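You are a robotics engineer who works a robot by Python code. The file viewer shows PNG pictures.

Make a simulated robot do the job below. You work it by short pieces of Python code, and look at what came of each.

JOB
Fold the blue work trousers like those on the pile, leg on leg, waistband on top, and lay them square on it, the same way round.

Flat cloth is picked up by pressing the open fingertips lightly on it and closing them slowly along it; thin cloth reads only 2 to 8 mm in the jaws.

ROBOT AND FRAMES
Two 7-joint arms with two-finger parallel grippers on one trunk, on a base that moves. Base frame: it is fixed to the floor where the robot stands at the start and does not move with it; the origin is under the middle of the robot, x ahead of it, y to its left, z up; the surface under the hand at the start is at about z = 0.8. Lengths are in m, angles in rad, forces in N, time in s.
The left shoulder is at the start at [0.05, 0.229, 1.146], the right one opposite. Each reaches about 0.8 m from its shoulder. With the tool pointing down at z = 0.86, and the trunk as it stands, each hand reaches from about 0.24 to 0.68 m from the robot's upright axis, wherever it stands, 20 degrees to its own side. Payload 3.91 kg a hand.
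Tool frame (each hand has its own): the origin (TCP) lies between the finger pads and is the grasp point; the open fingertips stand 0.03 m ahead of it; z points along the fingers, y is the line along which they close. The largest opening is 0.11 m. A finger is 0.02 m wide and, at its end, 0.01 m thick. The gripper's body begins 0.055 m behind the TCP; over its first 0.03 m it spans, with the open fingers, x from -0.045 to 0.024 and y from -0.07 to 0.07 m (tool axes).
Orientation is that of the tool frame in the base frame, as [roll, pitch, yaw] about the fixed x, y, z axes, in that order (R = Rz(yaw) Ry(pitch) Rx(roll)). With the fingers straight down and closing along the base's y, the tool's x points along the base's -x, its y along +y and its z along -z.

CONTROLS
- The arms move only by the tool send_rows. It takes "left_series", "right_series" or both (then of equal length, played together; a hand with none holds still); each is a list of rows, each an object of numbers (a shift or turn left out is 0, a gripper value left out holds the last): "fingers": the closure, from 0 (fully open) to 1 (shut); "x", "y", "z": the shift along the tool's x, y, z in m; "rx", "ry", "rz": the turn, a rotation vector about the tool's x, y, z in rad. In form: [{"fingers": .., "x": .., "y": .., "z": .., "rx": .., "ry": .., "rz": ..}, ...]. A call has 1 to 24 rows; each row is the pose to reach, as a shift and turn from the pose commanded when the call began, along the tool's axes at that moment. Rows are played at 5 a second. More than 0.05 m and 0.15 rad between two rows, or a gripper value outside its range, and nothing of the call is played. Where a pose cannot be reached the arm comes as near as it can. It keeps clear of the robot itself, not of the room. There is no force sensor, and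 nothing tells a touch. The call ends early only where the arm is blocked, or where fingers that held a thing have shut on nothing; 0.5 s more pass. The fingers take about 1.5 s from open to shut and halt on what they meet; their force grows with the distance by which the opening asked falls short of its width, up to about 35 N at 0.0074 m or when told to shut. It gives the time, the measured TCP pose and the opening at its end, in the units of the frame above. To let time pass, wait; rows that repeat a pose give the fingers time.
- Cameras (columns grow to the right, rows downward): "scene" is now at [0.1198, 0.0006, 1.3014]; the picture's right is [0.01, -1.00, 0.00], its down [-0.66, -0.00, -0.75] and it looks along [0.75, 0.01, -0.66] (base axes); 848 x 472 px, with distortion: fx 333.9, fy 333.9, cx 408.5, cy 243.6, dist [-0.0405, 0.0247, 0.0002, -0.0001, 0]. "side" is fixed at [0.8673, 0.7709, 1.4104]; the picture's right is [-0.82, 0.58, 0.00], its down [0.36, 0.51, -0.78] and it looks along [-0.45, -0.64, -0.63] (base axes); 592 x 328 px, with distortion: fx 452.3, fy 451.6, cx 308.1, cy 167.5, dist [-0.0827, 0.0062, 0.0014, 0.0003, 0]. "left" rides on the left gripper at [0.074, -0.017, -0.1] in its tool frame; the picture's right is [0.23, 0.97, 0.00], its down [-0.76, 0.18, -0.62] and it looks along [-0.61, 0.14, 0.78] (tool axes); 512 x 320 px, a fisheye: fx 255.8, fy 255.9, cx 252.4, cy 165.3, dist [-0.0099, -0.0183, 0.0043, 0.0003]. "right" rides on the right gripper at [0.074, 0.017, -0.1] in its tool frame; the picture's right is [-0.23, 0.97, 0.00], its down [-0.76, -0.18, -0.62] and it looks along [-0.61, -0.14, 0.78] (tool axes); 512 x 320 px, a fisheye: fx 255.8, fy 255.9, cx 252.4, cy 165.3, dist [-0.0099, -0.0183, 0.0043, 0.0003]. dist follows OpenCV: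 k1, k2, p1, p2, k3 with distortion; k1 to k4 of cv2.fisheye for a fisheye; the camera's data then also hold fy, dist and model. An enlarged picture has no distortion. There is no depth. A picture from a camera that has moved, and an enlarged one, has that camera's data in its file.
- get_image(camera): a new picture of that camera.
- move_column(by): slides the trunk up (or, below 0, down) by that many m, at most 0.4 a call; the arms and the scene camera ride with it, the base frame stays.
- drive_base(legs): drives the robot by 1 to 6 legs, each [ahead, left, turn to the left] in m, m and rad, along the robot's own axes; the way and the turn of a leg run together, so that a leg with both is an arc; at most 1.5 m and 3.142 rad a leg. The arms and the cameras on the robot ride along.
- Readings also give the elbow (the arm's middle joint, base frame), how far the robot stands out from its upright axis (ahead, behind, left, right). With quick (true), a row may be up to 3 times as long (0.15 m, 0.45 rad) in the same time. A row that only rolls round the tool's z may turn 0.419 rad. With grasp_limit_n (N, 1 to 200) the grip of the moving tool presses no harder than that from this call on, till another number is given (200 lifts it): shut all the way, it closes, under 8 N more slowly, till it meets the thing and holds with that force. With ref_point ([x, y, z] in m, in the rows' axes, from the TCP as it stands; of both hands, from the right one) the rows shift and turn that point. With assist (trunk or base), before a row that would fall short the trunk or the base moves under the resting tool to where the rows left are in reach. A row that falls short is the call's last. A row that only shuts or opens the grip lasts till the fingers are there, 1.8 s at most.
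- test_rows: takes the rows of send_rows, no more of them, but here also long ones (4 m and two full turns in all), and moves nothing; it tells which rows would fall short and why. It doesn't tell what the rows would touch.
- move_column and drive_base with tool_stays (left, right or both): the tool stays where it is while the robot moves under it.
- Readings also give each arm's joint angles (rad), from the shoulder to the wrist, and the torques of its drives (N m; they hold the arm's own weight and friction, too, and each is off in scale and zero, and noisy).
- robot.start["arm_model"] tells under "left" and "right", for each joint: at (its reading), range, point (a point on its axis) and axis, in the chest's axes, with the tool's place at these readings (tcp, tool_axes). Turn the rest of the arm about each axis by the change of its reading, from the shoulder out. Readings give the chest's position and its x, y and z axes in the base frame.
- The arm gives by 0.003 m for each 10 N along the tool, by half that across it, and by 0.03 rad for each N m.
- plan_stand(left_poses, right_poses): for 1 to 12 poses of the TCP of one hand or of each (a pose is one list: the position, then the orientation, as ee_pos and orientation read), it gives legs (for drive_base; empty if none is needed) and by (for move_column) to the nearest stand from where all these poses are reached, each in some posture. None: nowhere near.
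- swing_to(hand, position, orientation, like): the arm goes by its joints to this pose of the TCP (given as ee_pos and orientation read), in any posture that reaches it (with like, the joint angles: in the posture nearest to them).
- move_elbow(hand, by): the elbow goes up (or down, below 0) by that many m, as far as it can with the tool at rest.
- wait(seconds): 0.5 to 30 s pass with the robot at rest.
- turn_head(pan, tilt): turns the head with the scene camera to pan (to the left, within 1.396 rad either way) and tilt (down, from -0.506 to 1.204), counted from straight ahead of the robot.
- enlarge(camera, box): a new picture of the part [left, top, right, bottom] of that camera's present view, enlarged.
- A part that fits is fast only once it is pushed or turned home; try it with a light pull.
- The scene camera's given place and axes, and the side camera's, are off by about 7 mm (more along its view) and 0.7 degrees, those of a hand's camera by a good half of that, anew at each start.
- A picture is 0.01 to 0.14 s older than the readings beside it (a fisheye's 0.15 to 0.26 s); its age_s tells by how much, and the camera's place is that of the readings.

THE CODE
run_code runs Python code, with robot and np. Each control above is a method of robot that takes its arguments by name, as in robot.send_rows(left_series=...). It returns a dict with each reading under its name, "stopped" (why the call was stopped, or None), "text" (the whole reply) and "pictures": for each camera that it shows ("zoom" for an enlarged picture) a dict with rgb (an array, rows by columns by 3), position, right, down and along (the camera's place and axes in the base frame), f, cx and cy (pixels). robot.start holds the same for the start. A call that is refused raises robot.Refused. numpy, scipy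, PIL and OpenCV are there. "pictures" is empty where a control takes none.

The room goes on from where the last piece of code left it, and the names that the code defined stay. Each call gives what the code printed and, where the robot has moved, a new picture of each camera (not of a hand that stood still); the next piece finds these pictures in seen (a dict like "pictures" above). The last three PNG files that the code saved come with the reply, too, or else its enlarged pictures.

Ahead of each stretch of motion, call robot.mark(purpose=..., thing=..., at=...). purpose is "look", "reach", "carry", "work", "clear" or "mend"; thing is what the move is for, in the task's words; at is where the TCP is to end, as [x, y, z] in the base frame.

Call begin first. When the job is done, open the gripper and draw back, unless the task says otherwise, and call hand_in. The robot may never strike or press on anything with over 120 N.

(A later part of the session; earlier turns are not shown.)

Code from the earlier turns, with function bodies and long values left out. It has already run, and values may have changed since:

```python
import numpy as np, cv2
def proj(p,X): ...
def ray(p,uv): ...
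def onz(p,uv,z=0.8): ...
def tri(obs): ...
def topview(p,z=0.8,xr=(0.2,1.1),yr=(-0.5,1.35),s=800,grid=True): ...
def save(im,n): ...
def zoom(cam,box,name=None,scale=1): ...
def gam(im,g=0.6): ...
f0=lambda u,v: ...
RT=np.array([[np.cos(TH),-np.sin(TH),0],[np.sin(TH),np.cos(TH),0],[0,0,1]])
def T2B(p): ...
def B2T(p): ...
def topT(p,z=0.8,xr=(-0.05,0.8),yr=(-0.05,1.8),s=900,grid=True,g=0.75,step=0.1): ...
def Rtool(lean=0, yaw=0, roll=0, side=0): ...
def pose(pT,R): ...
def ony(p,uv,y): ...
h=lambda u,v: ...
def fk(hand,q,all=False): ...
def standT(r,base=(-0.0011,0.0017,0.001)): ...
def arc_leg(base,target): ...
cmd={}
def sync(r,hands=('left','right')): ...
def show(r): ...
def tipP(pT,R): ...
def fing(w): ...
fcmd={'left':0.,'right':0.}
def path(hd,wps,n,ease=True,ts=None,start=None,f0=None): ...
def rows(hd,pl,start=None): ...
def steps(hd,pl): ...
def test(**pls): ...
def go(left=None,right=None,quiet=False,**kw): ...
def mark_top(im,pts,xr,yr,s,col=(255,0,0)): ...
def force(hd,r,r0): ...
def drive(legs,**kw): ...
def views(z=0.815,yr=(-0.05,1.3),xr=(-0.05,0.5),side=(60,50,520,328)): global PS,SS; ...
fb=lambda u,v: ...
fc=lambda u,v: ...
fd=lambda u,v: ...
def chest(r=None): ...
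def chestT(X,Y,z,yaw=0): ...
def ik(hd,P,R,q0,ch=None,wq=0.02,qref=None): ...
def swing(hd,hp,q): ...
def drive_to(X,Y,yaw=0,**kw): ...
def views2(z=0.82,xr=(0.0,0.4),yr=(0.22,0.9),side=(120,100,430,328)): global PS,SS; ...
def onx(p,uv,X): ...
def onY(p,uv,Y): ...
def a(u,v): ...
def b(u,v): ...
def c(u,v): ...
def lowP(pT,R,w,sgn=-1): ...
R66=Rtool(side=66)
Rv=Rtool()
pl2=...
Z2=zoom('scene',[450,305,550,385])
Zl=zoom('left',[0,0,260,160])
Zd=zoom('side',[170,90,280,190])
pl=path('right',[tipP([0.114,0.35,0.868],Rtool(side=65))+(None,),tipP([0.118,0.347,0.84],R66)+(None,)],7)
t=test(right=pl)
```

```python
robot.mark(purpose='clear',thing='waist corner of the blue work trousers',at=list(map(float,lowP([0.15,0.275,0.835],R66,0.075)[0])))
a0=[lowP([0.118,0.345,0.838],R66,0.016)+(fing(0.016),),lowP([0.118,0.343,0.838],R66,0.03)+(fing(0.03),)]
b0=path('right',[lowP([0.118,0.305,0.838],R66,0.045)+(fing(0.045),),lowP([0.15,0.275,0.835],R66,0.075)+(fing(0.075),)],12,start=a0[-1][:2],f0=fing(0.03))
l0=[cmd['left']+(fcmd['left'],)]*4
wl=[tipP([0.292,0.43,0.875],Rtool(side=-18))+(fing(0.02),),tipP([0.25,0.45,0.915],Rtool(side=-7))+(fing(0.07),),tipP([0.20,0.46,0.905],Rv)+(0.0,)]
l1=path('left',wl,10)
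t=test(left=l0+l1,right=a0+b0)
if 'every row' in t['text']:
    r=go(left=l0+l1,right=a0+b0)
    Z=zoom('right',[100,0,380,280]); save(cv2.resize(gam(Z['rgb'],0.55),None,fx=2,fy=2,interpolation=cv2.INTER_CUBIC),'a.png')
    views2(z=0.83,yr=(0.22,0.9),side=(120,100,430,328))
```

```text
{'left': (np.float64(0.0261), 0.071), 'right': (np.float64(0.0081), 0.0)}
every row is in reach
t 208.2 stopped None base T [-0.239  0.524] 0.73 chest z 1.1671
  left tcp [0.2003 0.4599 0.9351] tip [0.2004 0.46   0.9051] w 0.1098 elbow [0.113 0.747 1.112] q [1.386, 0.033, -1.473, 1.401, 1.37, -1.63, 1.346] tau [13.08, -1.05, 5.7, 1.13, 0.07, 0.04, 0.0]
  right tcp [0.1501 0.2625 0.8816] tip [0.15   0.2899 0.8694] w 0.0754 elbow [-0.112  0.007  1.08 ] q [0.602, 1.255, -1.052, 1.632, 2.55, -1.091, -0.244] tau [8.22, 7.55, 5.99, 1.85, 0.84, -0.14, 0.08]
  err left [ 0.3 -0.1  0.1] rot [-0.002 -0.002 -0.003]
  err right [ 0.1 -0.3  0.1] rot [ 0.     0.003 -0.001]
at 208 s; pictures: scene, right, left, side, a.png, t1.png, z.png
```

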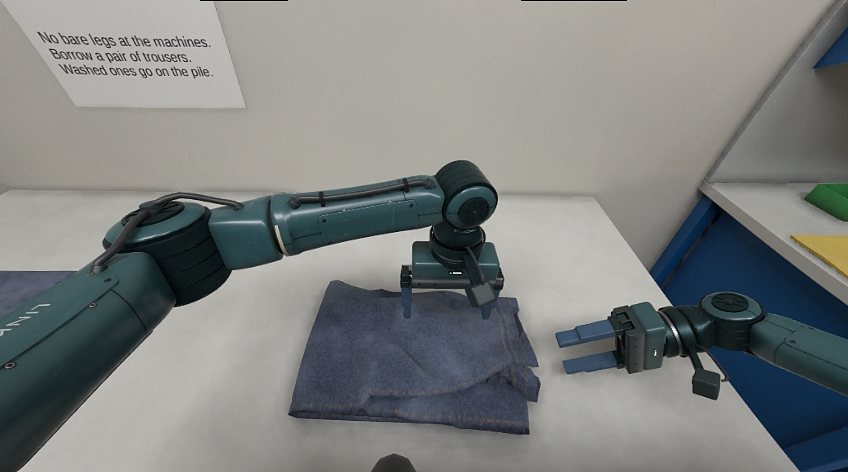

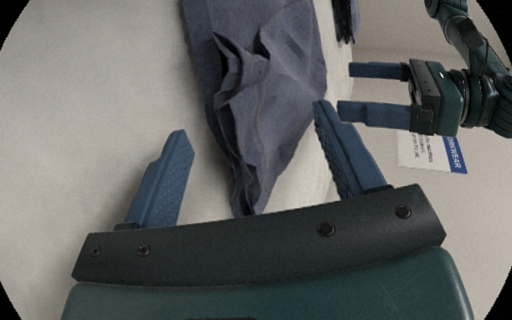

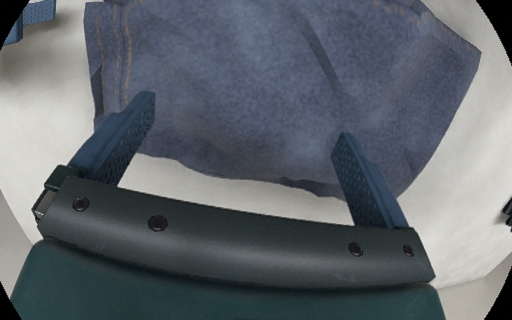

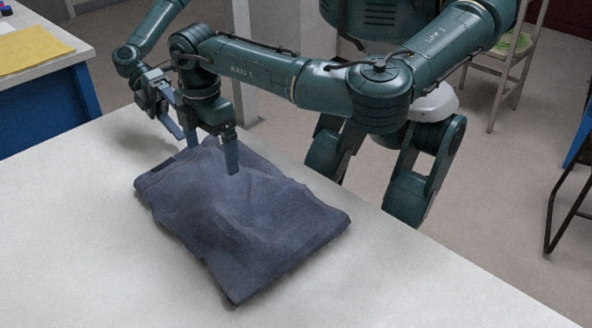

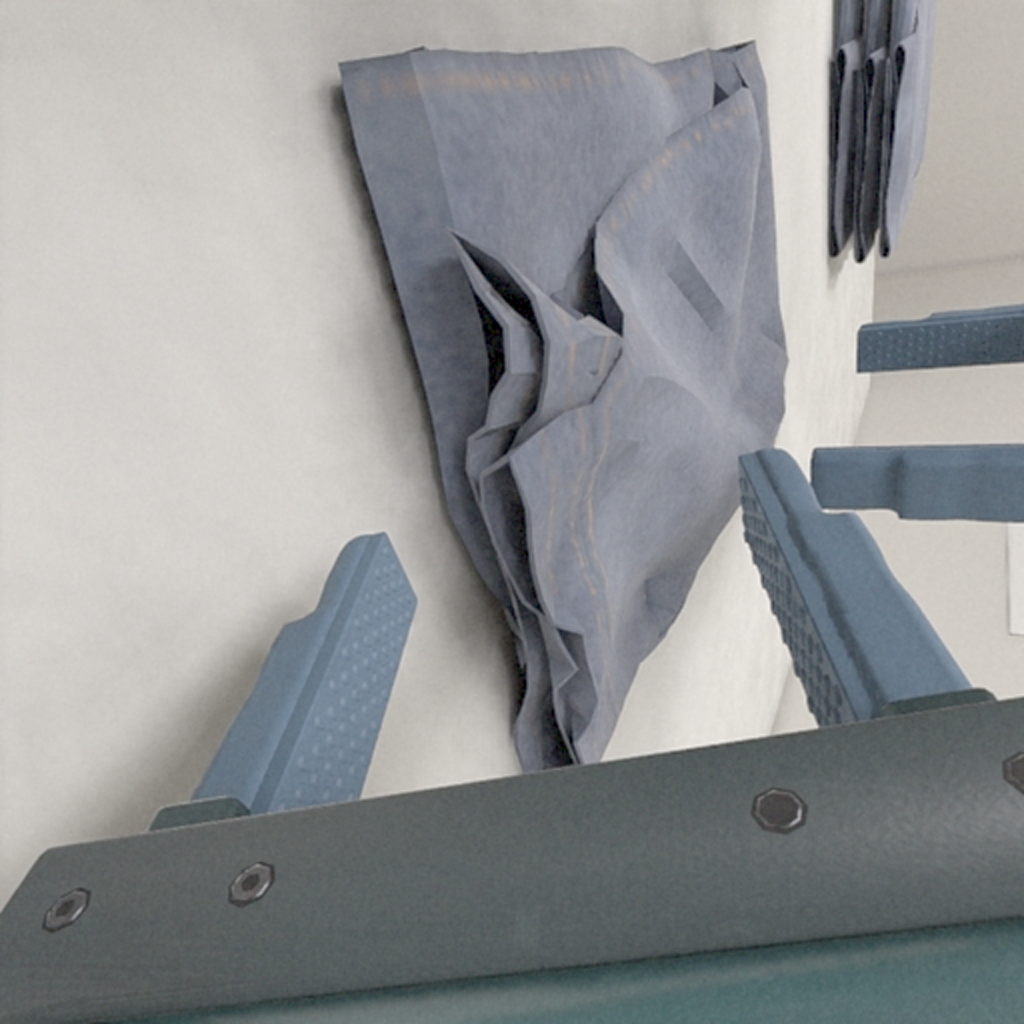

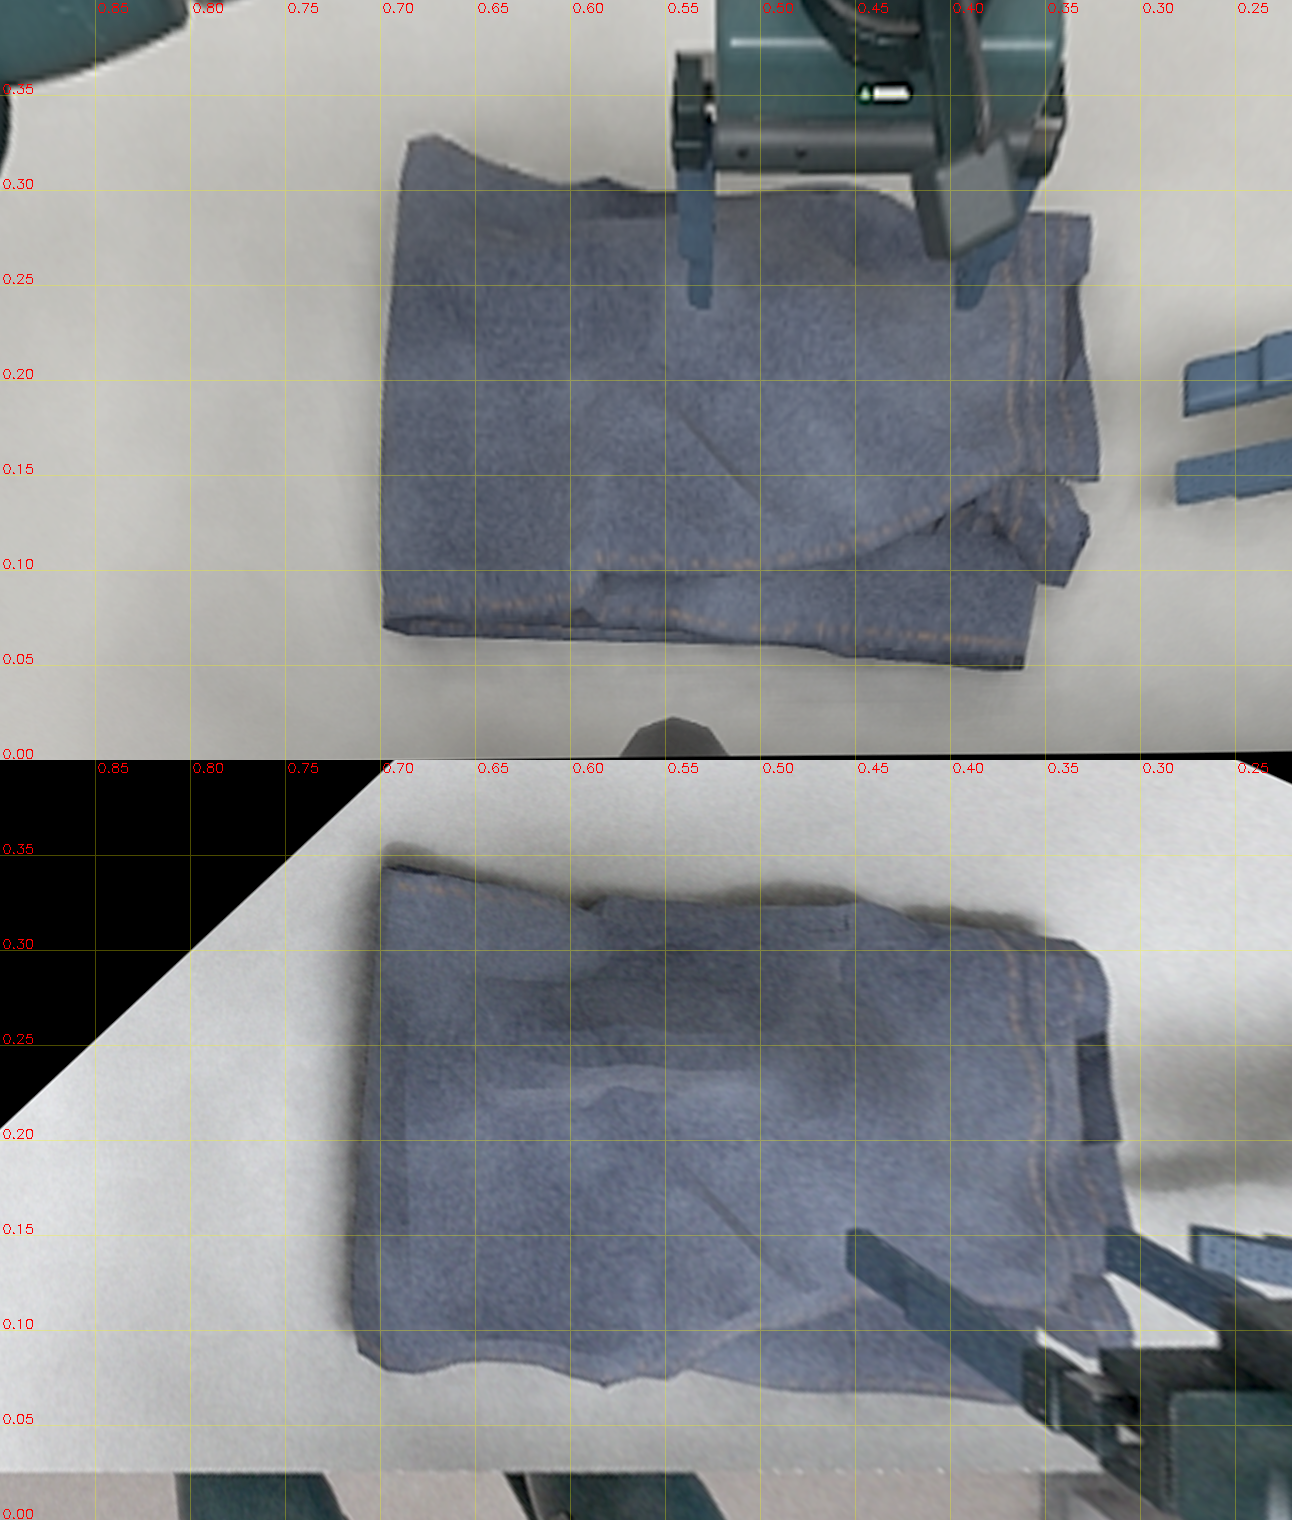

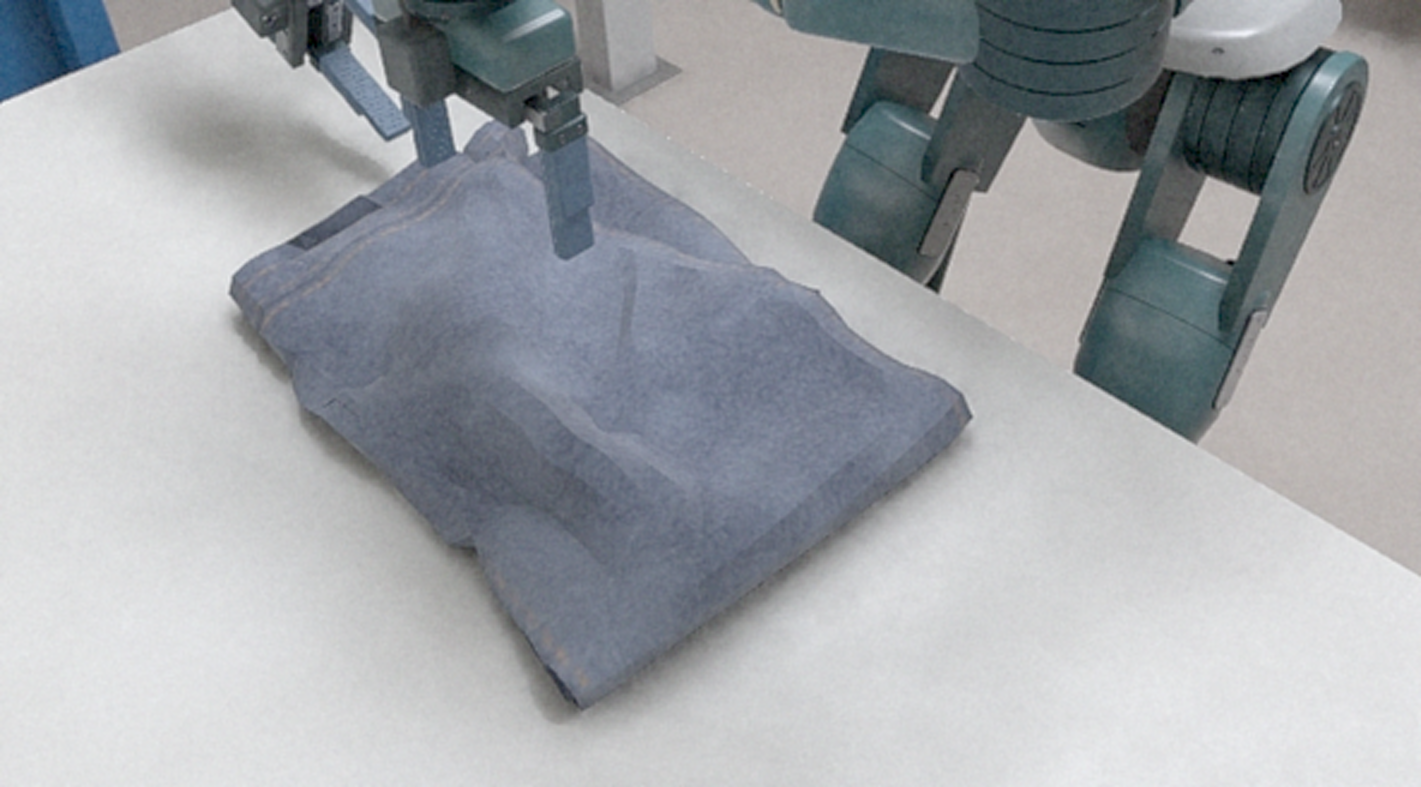

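```python
robot.mark(purpose='work',thing='seat of the blue work trousers, smoothed flat',at=list(map(float,tipP([0.175,0.445,0.826],Rv)[0])))
l1=path('left',[tipP([0.205,0.447,0.85],Rv)+(None,),tipP([0.203,0.445,0.826],Rv)+(None,)],6)
l2=path('left',[tipP([0.173,0.444,0.826],Rv)+(None,)],6,start=l1[-1][:2])
l3=path('left',[tipP([0.171,0.446,0.86],Rv)+(None,),tipP([0.19,0.50,0.91],Rv)+(None,)],6,start=l2[-1][:2])
t=test(left=l1+l2+l3)
if 'every row' in t['text']:
    r=go(left=l1+l2+l3)
    Z=zoom('right',[100,0,380,280]); save(cv2.resize(gam(Z['rgb'],0.55),None,fx=2,fy=2,interpolation=cv2.INTER_CUBIC),'a.png')
    views2(z=0.83,yr=(0.22,0.9),side=(120,100,430,328))
```

```text
{'left': (np.float64(0.0233), 0.0)}
every row is in reach
t 212.8 stopped None base T [-0.239  0.524] 0.73 chest z 1.1667
  left tcp [0.1893 0.4995 0.9394] tip [0.1894 0.4995 0.9094] w 0.1098 elbow [0.111 0.789 1.113] q [1.389, 0.169, -1.471, 1.569, 1.389, -1.641, 1.377] tau [12.53, -0.74, 5.66, 1.24, -0.03, 0.05, 0.08]
  right tcp [0.1499 0.2626 0.8815] tip [0.1497 0.29   0.8693] w 0.0754 elbow [-0.112  0.007  1.08 ] q [0.602, 1.255, -1.052, 1.632, 2.55, -1.091, -0.244] tau [8.43, 7.29, 6.71, 2.03, 0.81, -0.24, 0.13]
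  err left [-0.7 -0.5 -0.6] rot [-0.002 -0.002 -0.003]
at 213 s; pictures: scene, left, side, a.png, t1.png, z.png
```

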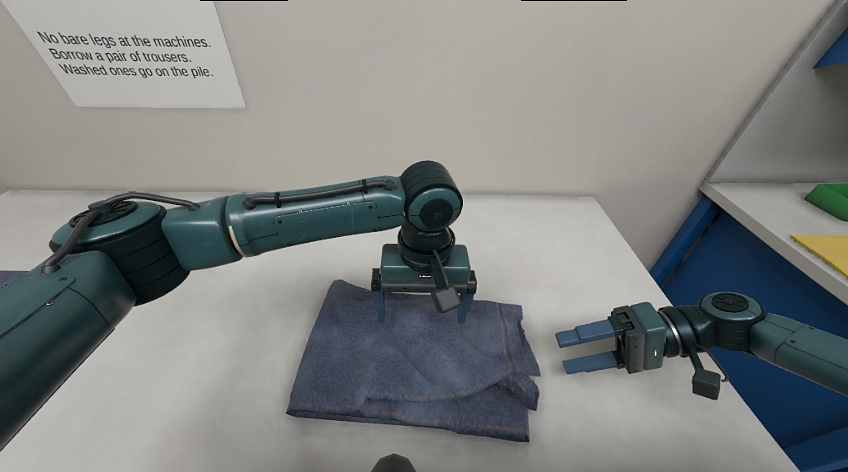

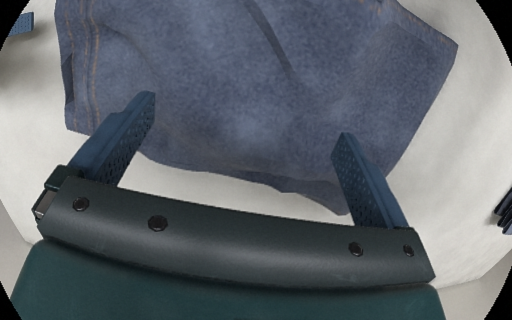

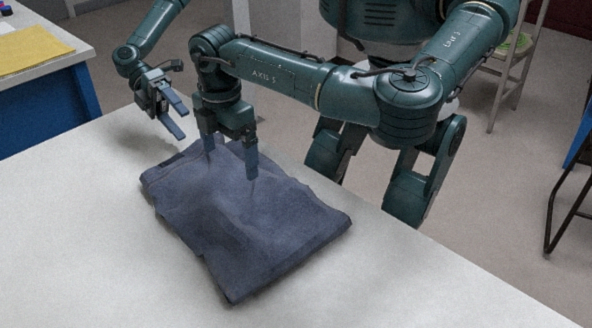

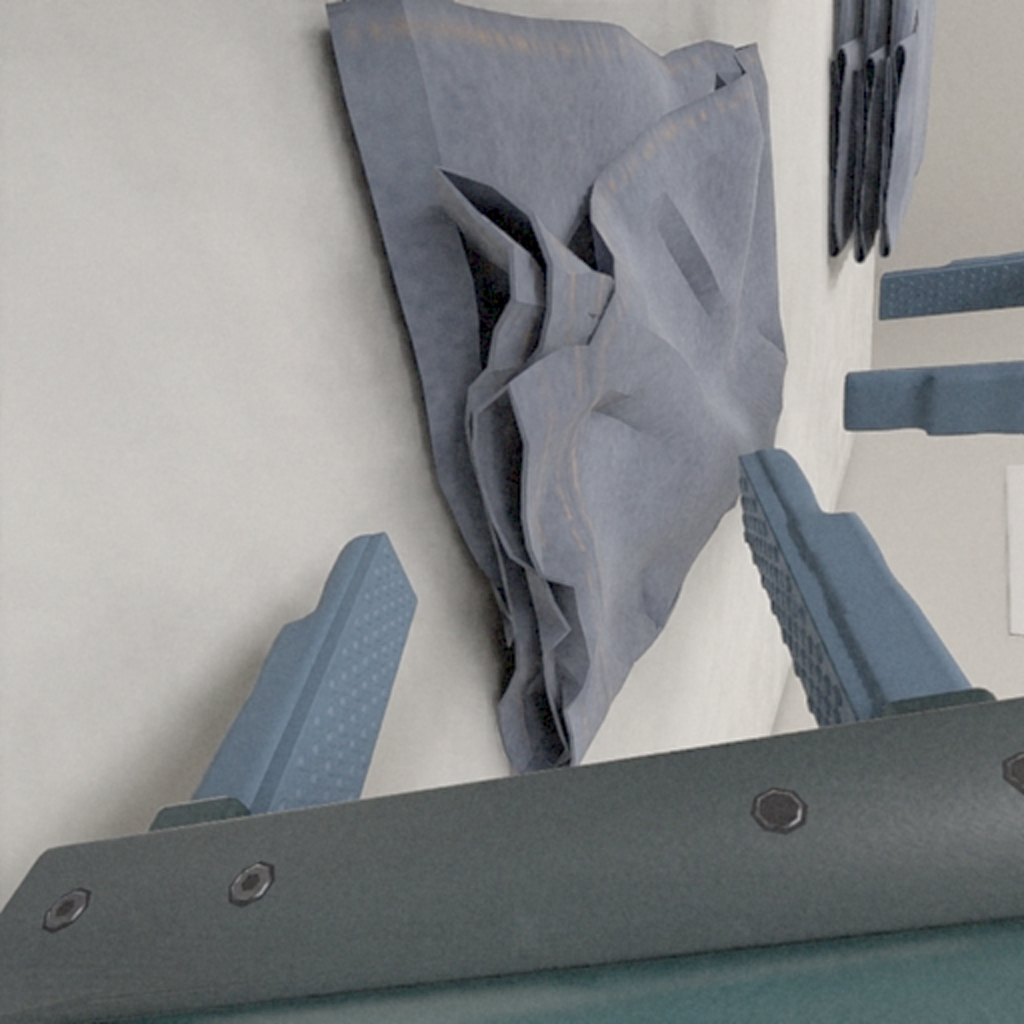

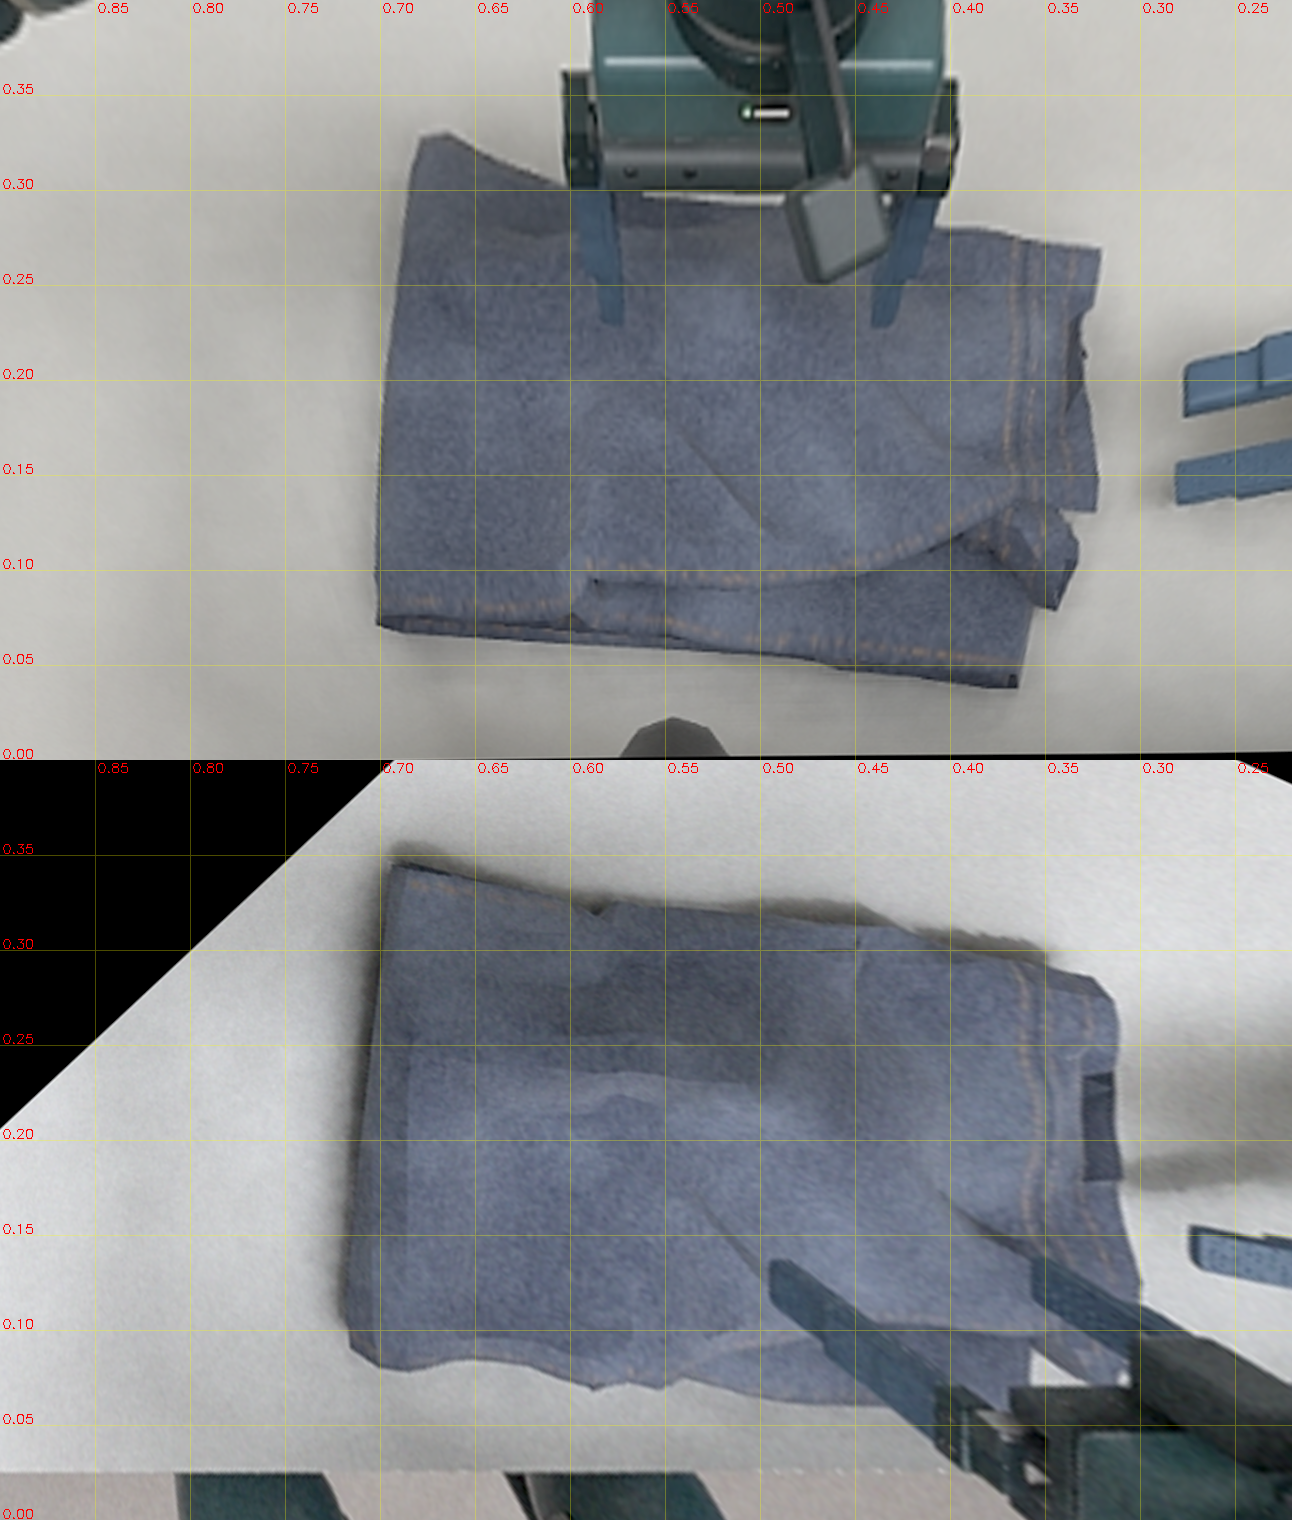

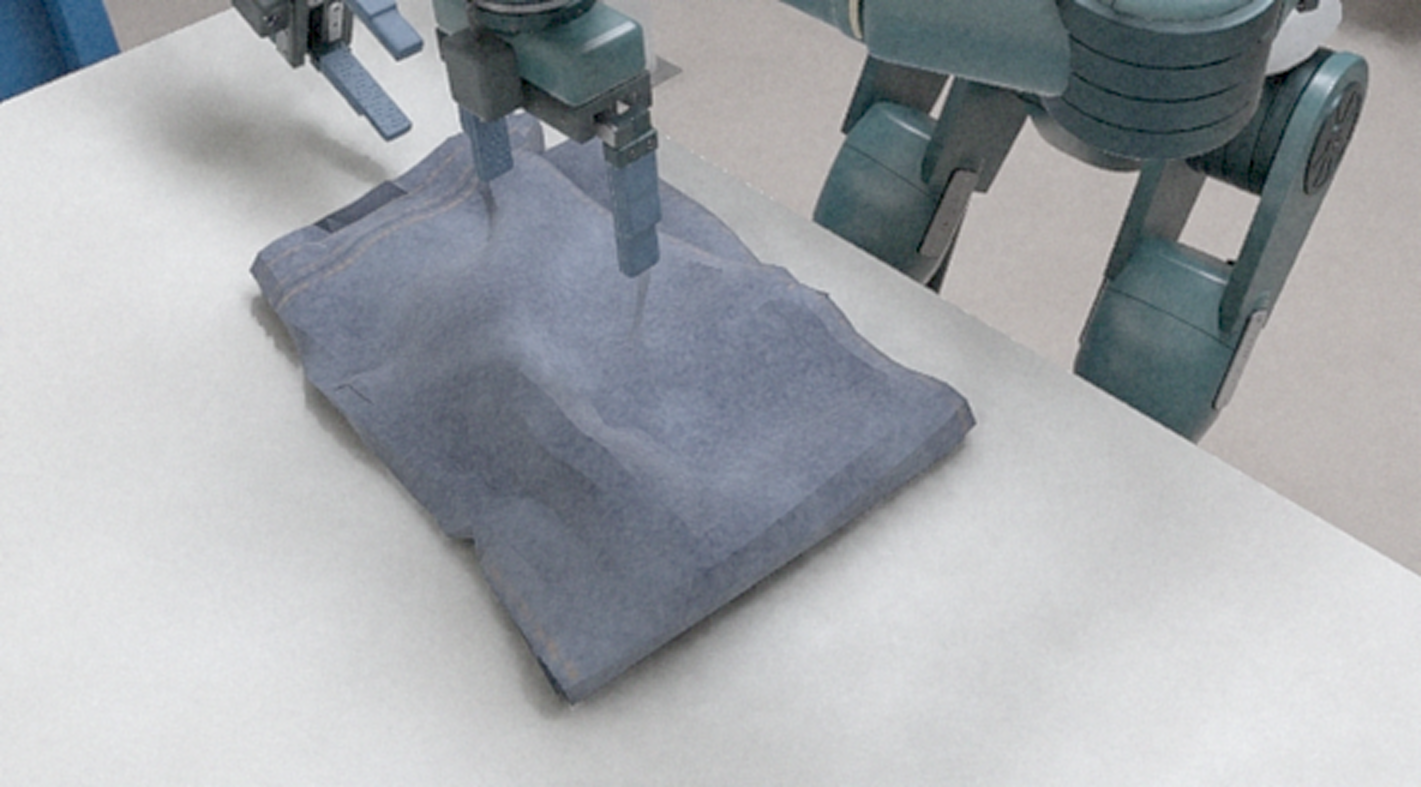

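```python
ZR=Z
ZS=zoom('scene',[280,270,560,450]); save(cv2.resize(gam(ZS['rgb'],0.6),None,fx=1.6,fy=1.6,interpolation=cv2.INTER_CUBIC),'b.png')
ZD=zoom('side',[110,110,370,320]); save(cv2.resize(gam(ZD['rgb'],0.6),None,fx=2.2,fy=2.2,interpolation=cv2.INTER_CUBIC),'c.png')
Zq=zoom('right',[170,30,290,150]); save(cv2.resize(gam(Zq['rgb'],0.5),None,fx=2,fy=2,interpolation=cv2.INTER_CUBIC),'a.png')
```

```text
at 213 s; pictures: b.png, c.png, a.png
```

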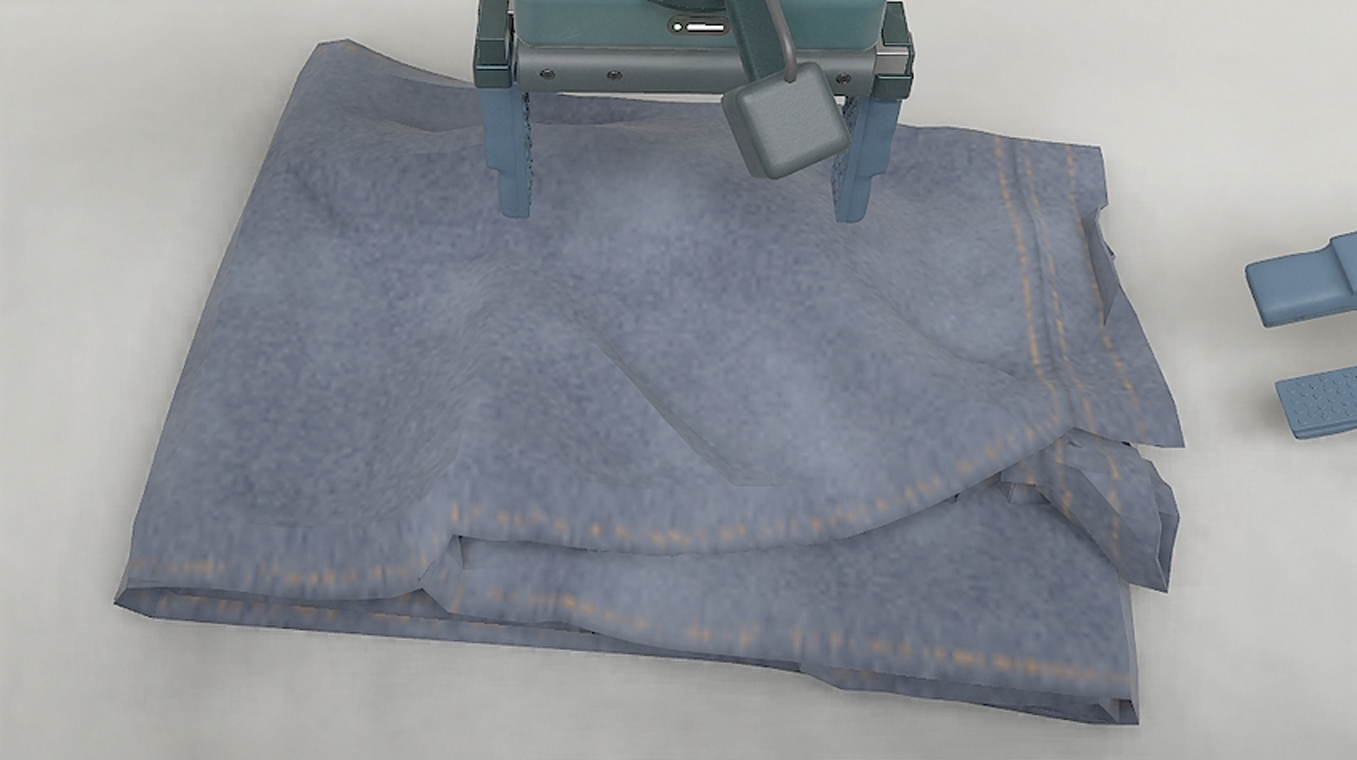

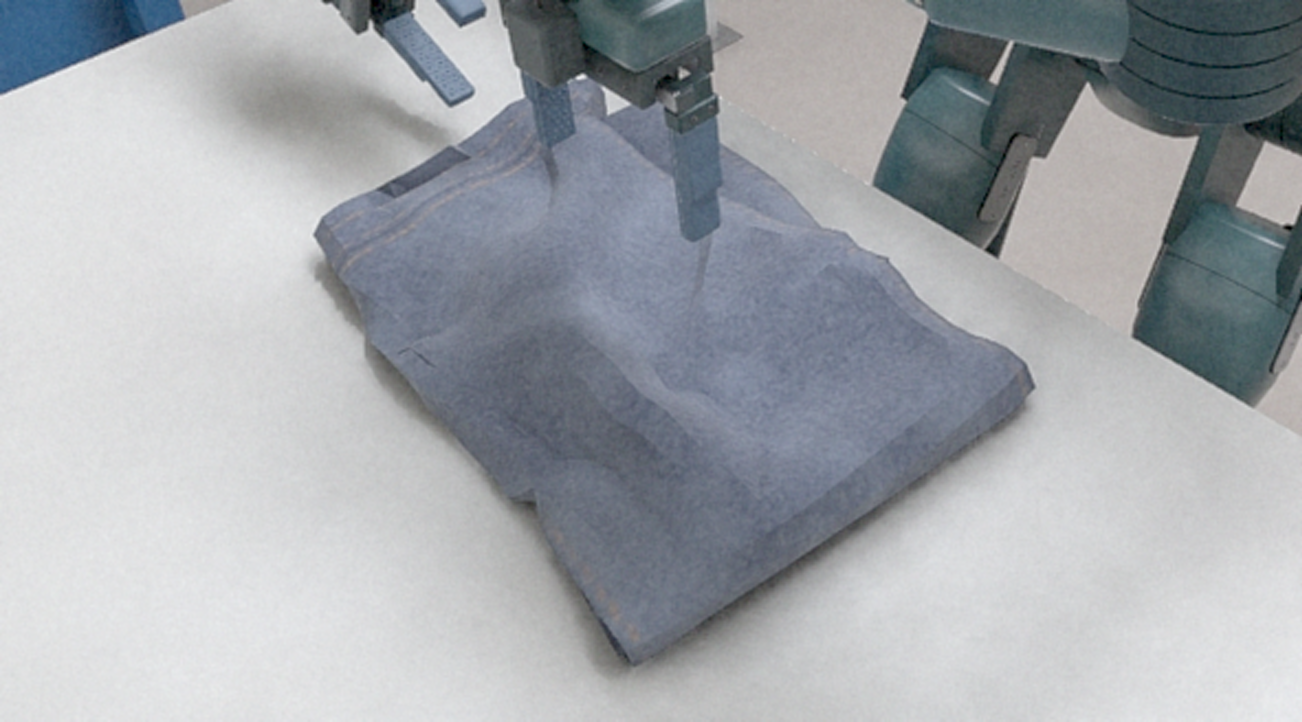

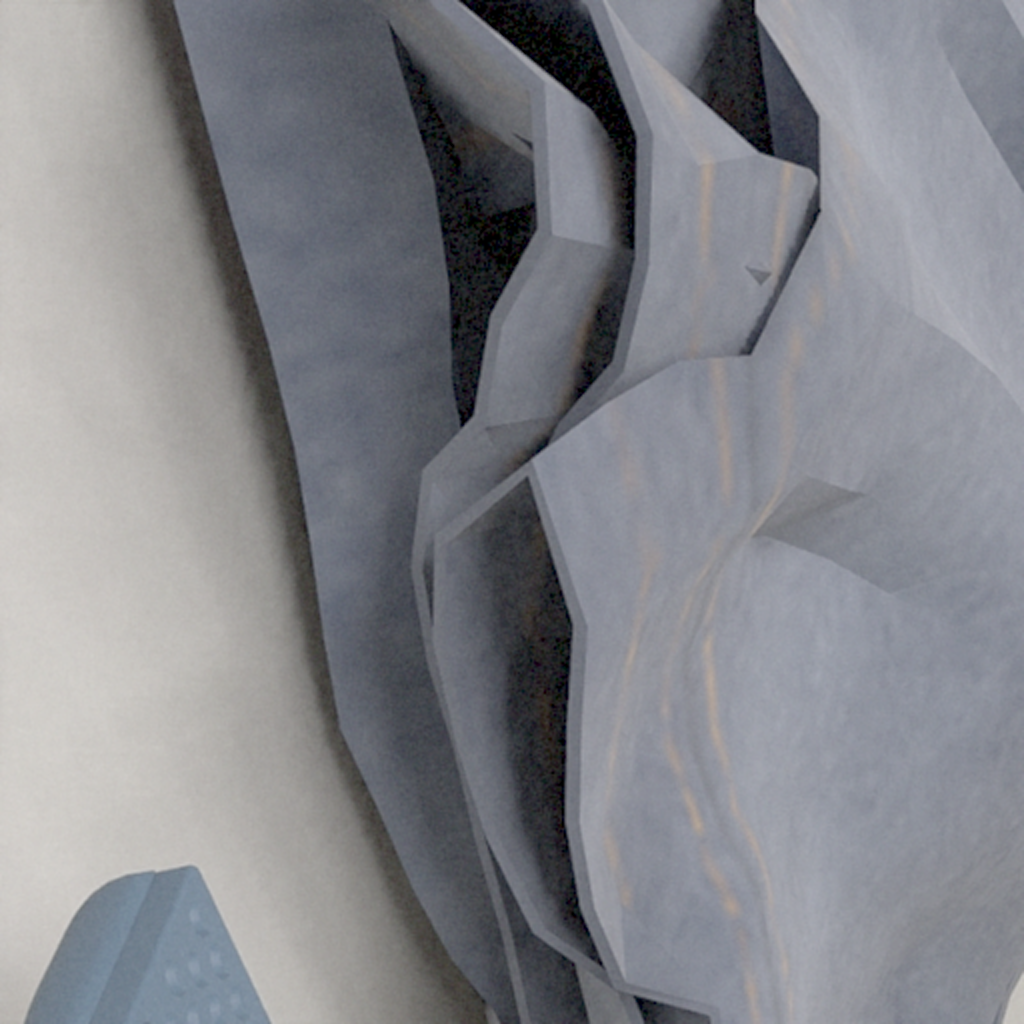

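```python
for n,obs in dict(inner=[(ZR,a(440,170)),(ZS,b(1168,590))],upper=[(ZR,a(510,385)),(ZS,b(1184,447))],rnear=[(ZR,a(327,4)),(ZS,b(1139,724))],
   lnear=[(ZS,b(114,602)),(ZD,c(1035,388)),(ZR,a(756,44))],lfar=[(ZS,b(318,46)),(ZD,c(640,640))],wfar=[(ZS,b(1100,148)),(ZD,c(325,218))],hemc=[(ZS,b(420,588)),(ZD,c(887,257))]).items():
    X,e=tri([(p_,u[0]) for p_,u in obs]);print(n,B2T(X).round(4),e)
print('fold outline',[B2T(onz(ZR,a(*v),0.806))[0].round(3) for v in [(335,70),(375,215),(410,340),(435,470),(465,550),(495,590),(510,645)]])
print('left fold scene',[B2T(onz(ZS,b(*v),0.815))[0].round(3) for v in [(130,540),(155,440),(195,315),(245,205),(290,95)]])
print('left fold side',[B2T(onz(ZD,c(*v),0.803))[0].round(3) for v in [(1030,395),(900,490),(760,580),(640,662)]])
print('ridge',[onx(ZR,a(787,357),x) for x in (0.22,0.23,0.24,0.25)])
print('ridge',[onx(ZD,c(575,312),x) for x in (0.22,0.23,0.24,0.25)])
```

```text
inner [0.082  0.3422 0.8272] [array([-2.3, -3.6]), array([-1.2, -3.4])]
upper [0.1278 0.3264 0.8396] [array([-3., -4.]), array([-0.6, -4.5])]
rnear [0.0472 0.3548 0.8018] [array([-0.7, -1.1]), array([-0.5, -1. ])]
lnear [0.0787 0.7083 0.8192] [array([-3.4, -5.9]), array([ 0.6, -3.1]), array([-3.8,  1.1])]
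lfar [0.3316 0.6805 0.8221] [array([-0.4,  0.3]), array([-0.4, -0.1])]
wfar [0.2715 0.3174 0.8276] [array([ 1.9, -2. ]), array([1.3, 0.9])]
hemc [0.0747 0.5961 0.8384] [array([ 2.3, -1.9]), array([1.2, 0.2])]
fold outline [array([0.06 , 0.345, 0.806]), array([0.089, 0.341, 0.806]), array([0.119, 0.337, 0.806]), array([0.154, 0.327, 0.806]), array([0.182, 0.327, 0.806]), array([0.204, 0.334, 0.806]), array([0.227, 0.331, 0.806])]
left fold scene [array([0.099, 0.707, 0.815]), array([0.136, 0.709, 0.815]), array([0.19 , 0.706, 0.815]), array([0.244, 0.698, 0.815]), array([0.307, 0.69 , 0.815])]
left fold side [array([0.076, 0.703, 0.803]), array([0.174, 0.697, 0.803]), array([0.262, 0.685, 0.803]), array([0.332, 0.678, 0.803])]
ridge [array([[0.22 , 0.585, 0.859]]), array([[0.23 , 0.613, 0.854]]), array([[0.24 , 0.641, 0.848]]), array([[0.25 , 0.67 , 0.843]])]
ridge [array([[0.22 , 0.491, 0.827]]), array([[0.23 , 0.507, 0.845]]), array([[0.24 , 0.524, 0.862]]), array([[0.25, 0.54, 0.88]])]
at 213 s; pictures: none, as the robot has not moved
```

```python
YAW=-5.7
def pinch(hd,pin,w,dz,zt=0.800,over=0.002,yaw=YAW,t=None):
    if t is None: t=np.degrees(np.arcsin(dz/(w+0.0085)))
    s=1 if hd=='right' else -1
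    R=Rtool(side=s*t,yaw=yaw)
    return lowP([pin[0],pin[1],zt+dz-over],R,w,sgn=s)
PINR=np.array([0.169,0.382]);PINL=np.array([0.199,0.653]);DZR=0.023;DZL=0.016
hr=pinch('right',PINR,0.068,DZR);hl=pinch('left',PINL,0.068,DZL)
up=lambda hp,d,R=None:(hp[0]+RT@np.array(d),hp[1] if R is None else R)
pr=path('right',[up(hr,[-0.002,-0.028,0.048],Rtool(side=32,yaw=-4))+(fing(0.07),),up(hr,[0,-0.007,0.02])+(fing(0.068),),hr+(fing(0.068),)],16,ts=[0.5,0.8,1])
pl=path('left',[up(hl,[0,-0.02,0.075],Rtool(side=-9,yaw=-4))+(fing(0.075),),up(hl,[0,0.004,0.025])+(fing(0.068),),hl+(fing(0.068),)],16,ts=[0.5,0.8,1])
t=test(left=pl,right=pr)
if 'every row' in t['text']:
    robot.mark(purpose='reach',thing='the two folded ends of the blue work trousers',at=list(map(float,hr[0])))
    r=go(left=pl,right=pr,grasp_limit_n=20)
    Z=zoom('right',[120,20,400,240]); save(cv2.resize(gam(Z['rgb'],0.55),None,fx=2,fy=2,interpolation=cv2.INTER_CUBIC),'a.png')
    Z=zoom('left',[120,20,400,240]); save(cv2.resize(gam(Z['rgb'],0.55),None,fx=2,fy=2,interpolation=cv2.INTER_CUBIC),'b.png')
    ZS=zoom('scene',[260,260,580,450]); save(cv2.resize(gam(ZS['rgb'],0.6),None,fx=1.6,fy=1.6,interpolation=cv2.INTER_CUBIC),'c.png')
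```

```text
{'left': (np.float64(0.0266), 0.028), 'right': (np.float64(0.0106), 0.098)}
every row is in reach
t 216.4 stopped None base T [-0.239  0.524] 0.73 chest z 1.1677
  left tcp [0.2026 0.6943 0.8406] tip [0.202  0.6884 0.8112] w 0.0685 elbow [0.016 0.961 1.07 ] q [1.126, 0.785, -1.431, 1.738, 1.37, -1.3, 0.817] tau [7.89, -0.44, 3.22, 1.53, 0.04, 1.01, -0.17]
  right tcp [0.1643 0.3403 0.8411] tip [0.1652 0.3492 0.8125] w 0.0693 elbow [-0.023  0.05   1.069] q [1.0, 0.981, -1.356, 1.944, 1.34, -1.176, 1.028] tau [9.17, 0.89, 4.49, 2.57, 0.23, 0.21, 0.17]
  err left [-0.3  2.   4.4] rot [-0.01  -0.001 -0.005]
  err right [-0.6 -0.4  1.7] rot [ 0.004 -0.     0.001]
at 216 s; pictures: scene, right, left, side, a.png, b.png, c.png
```

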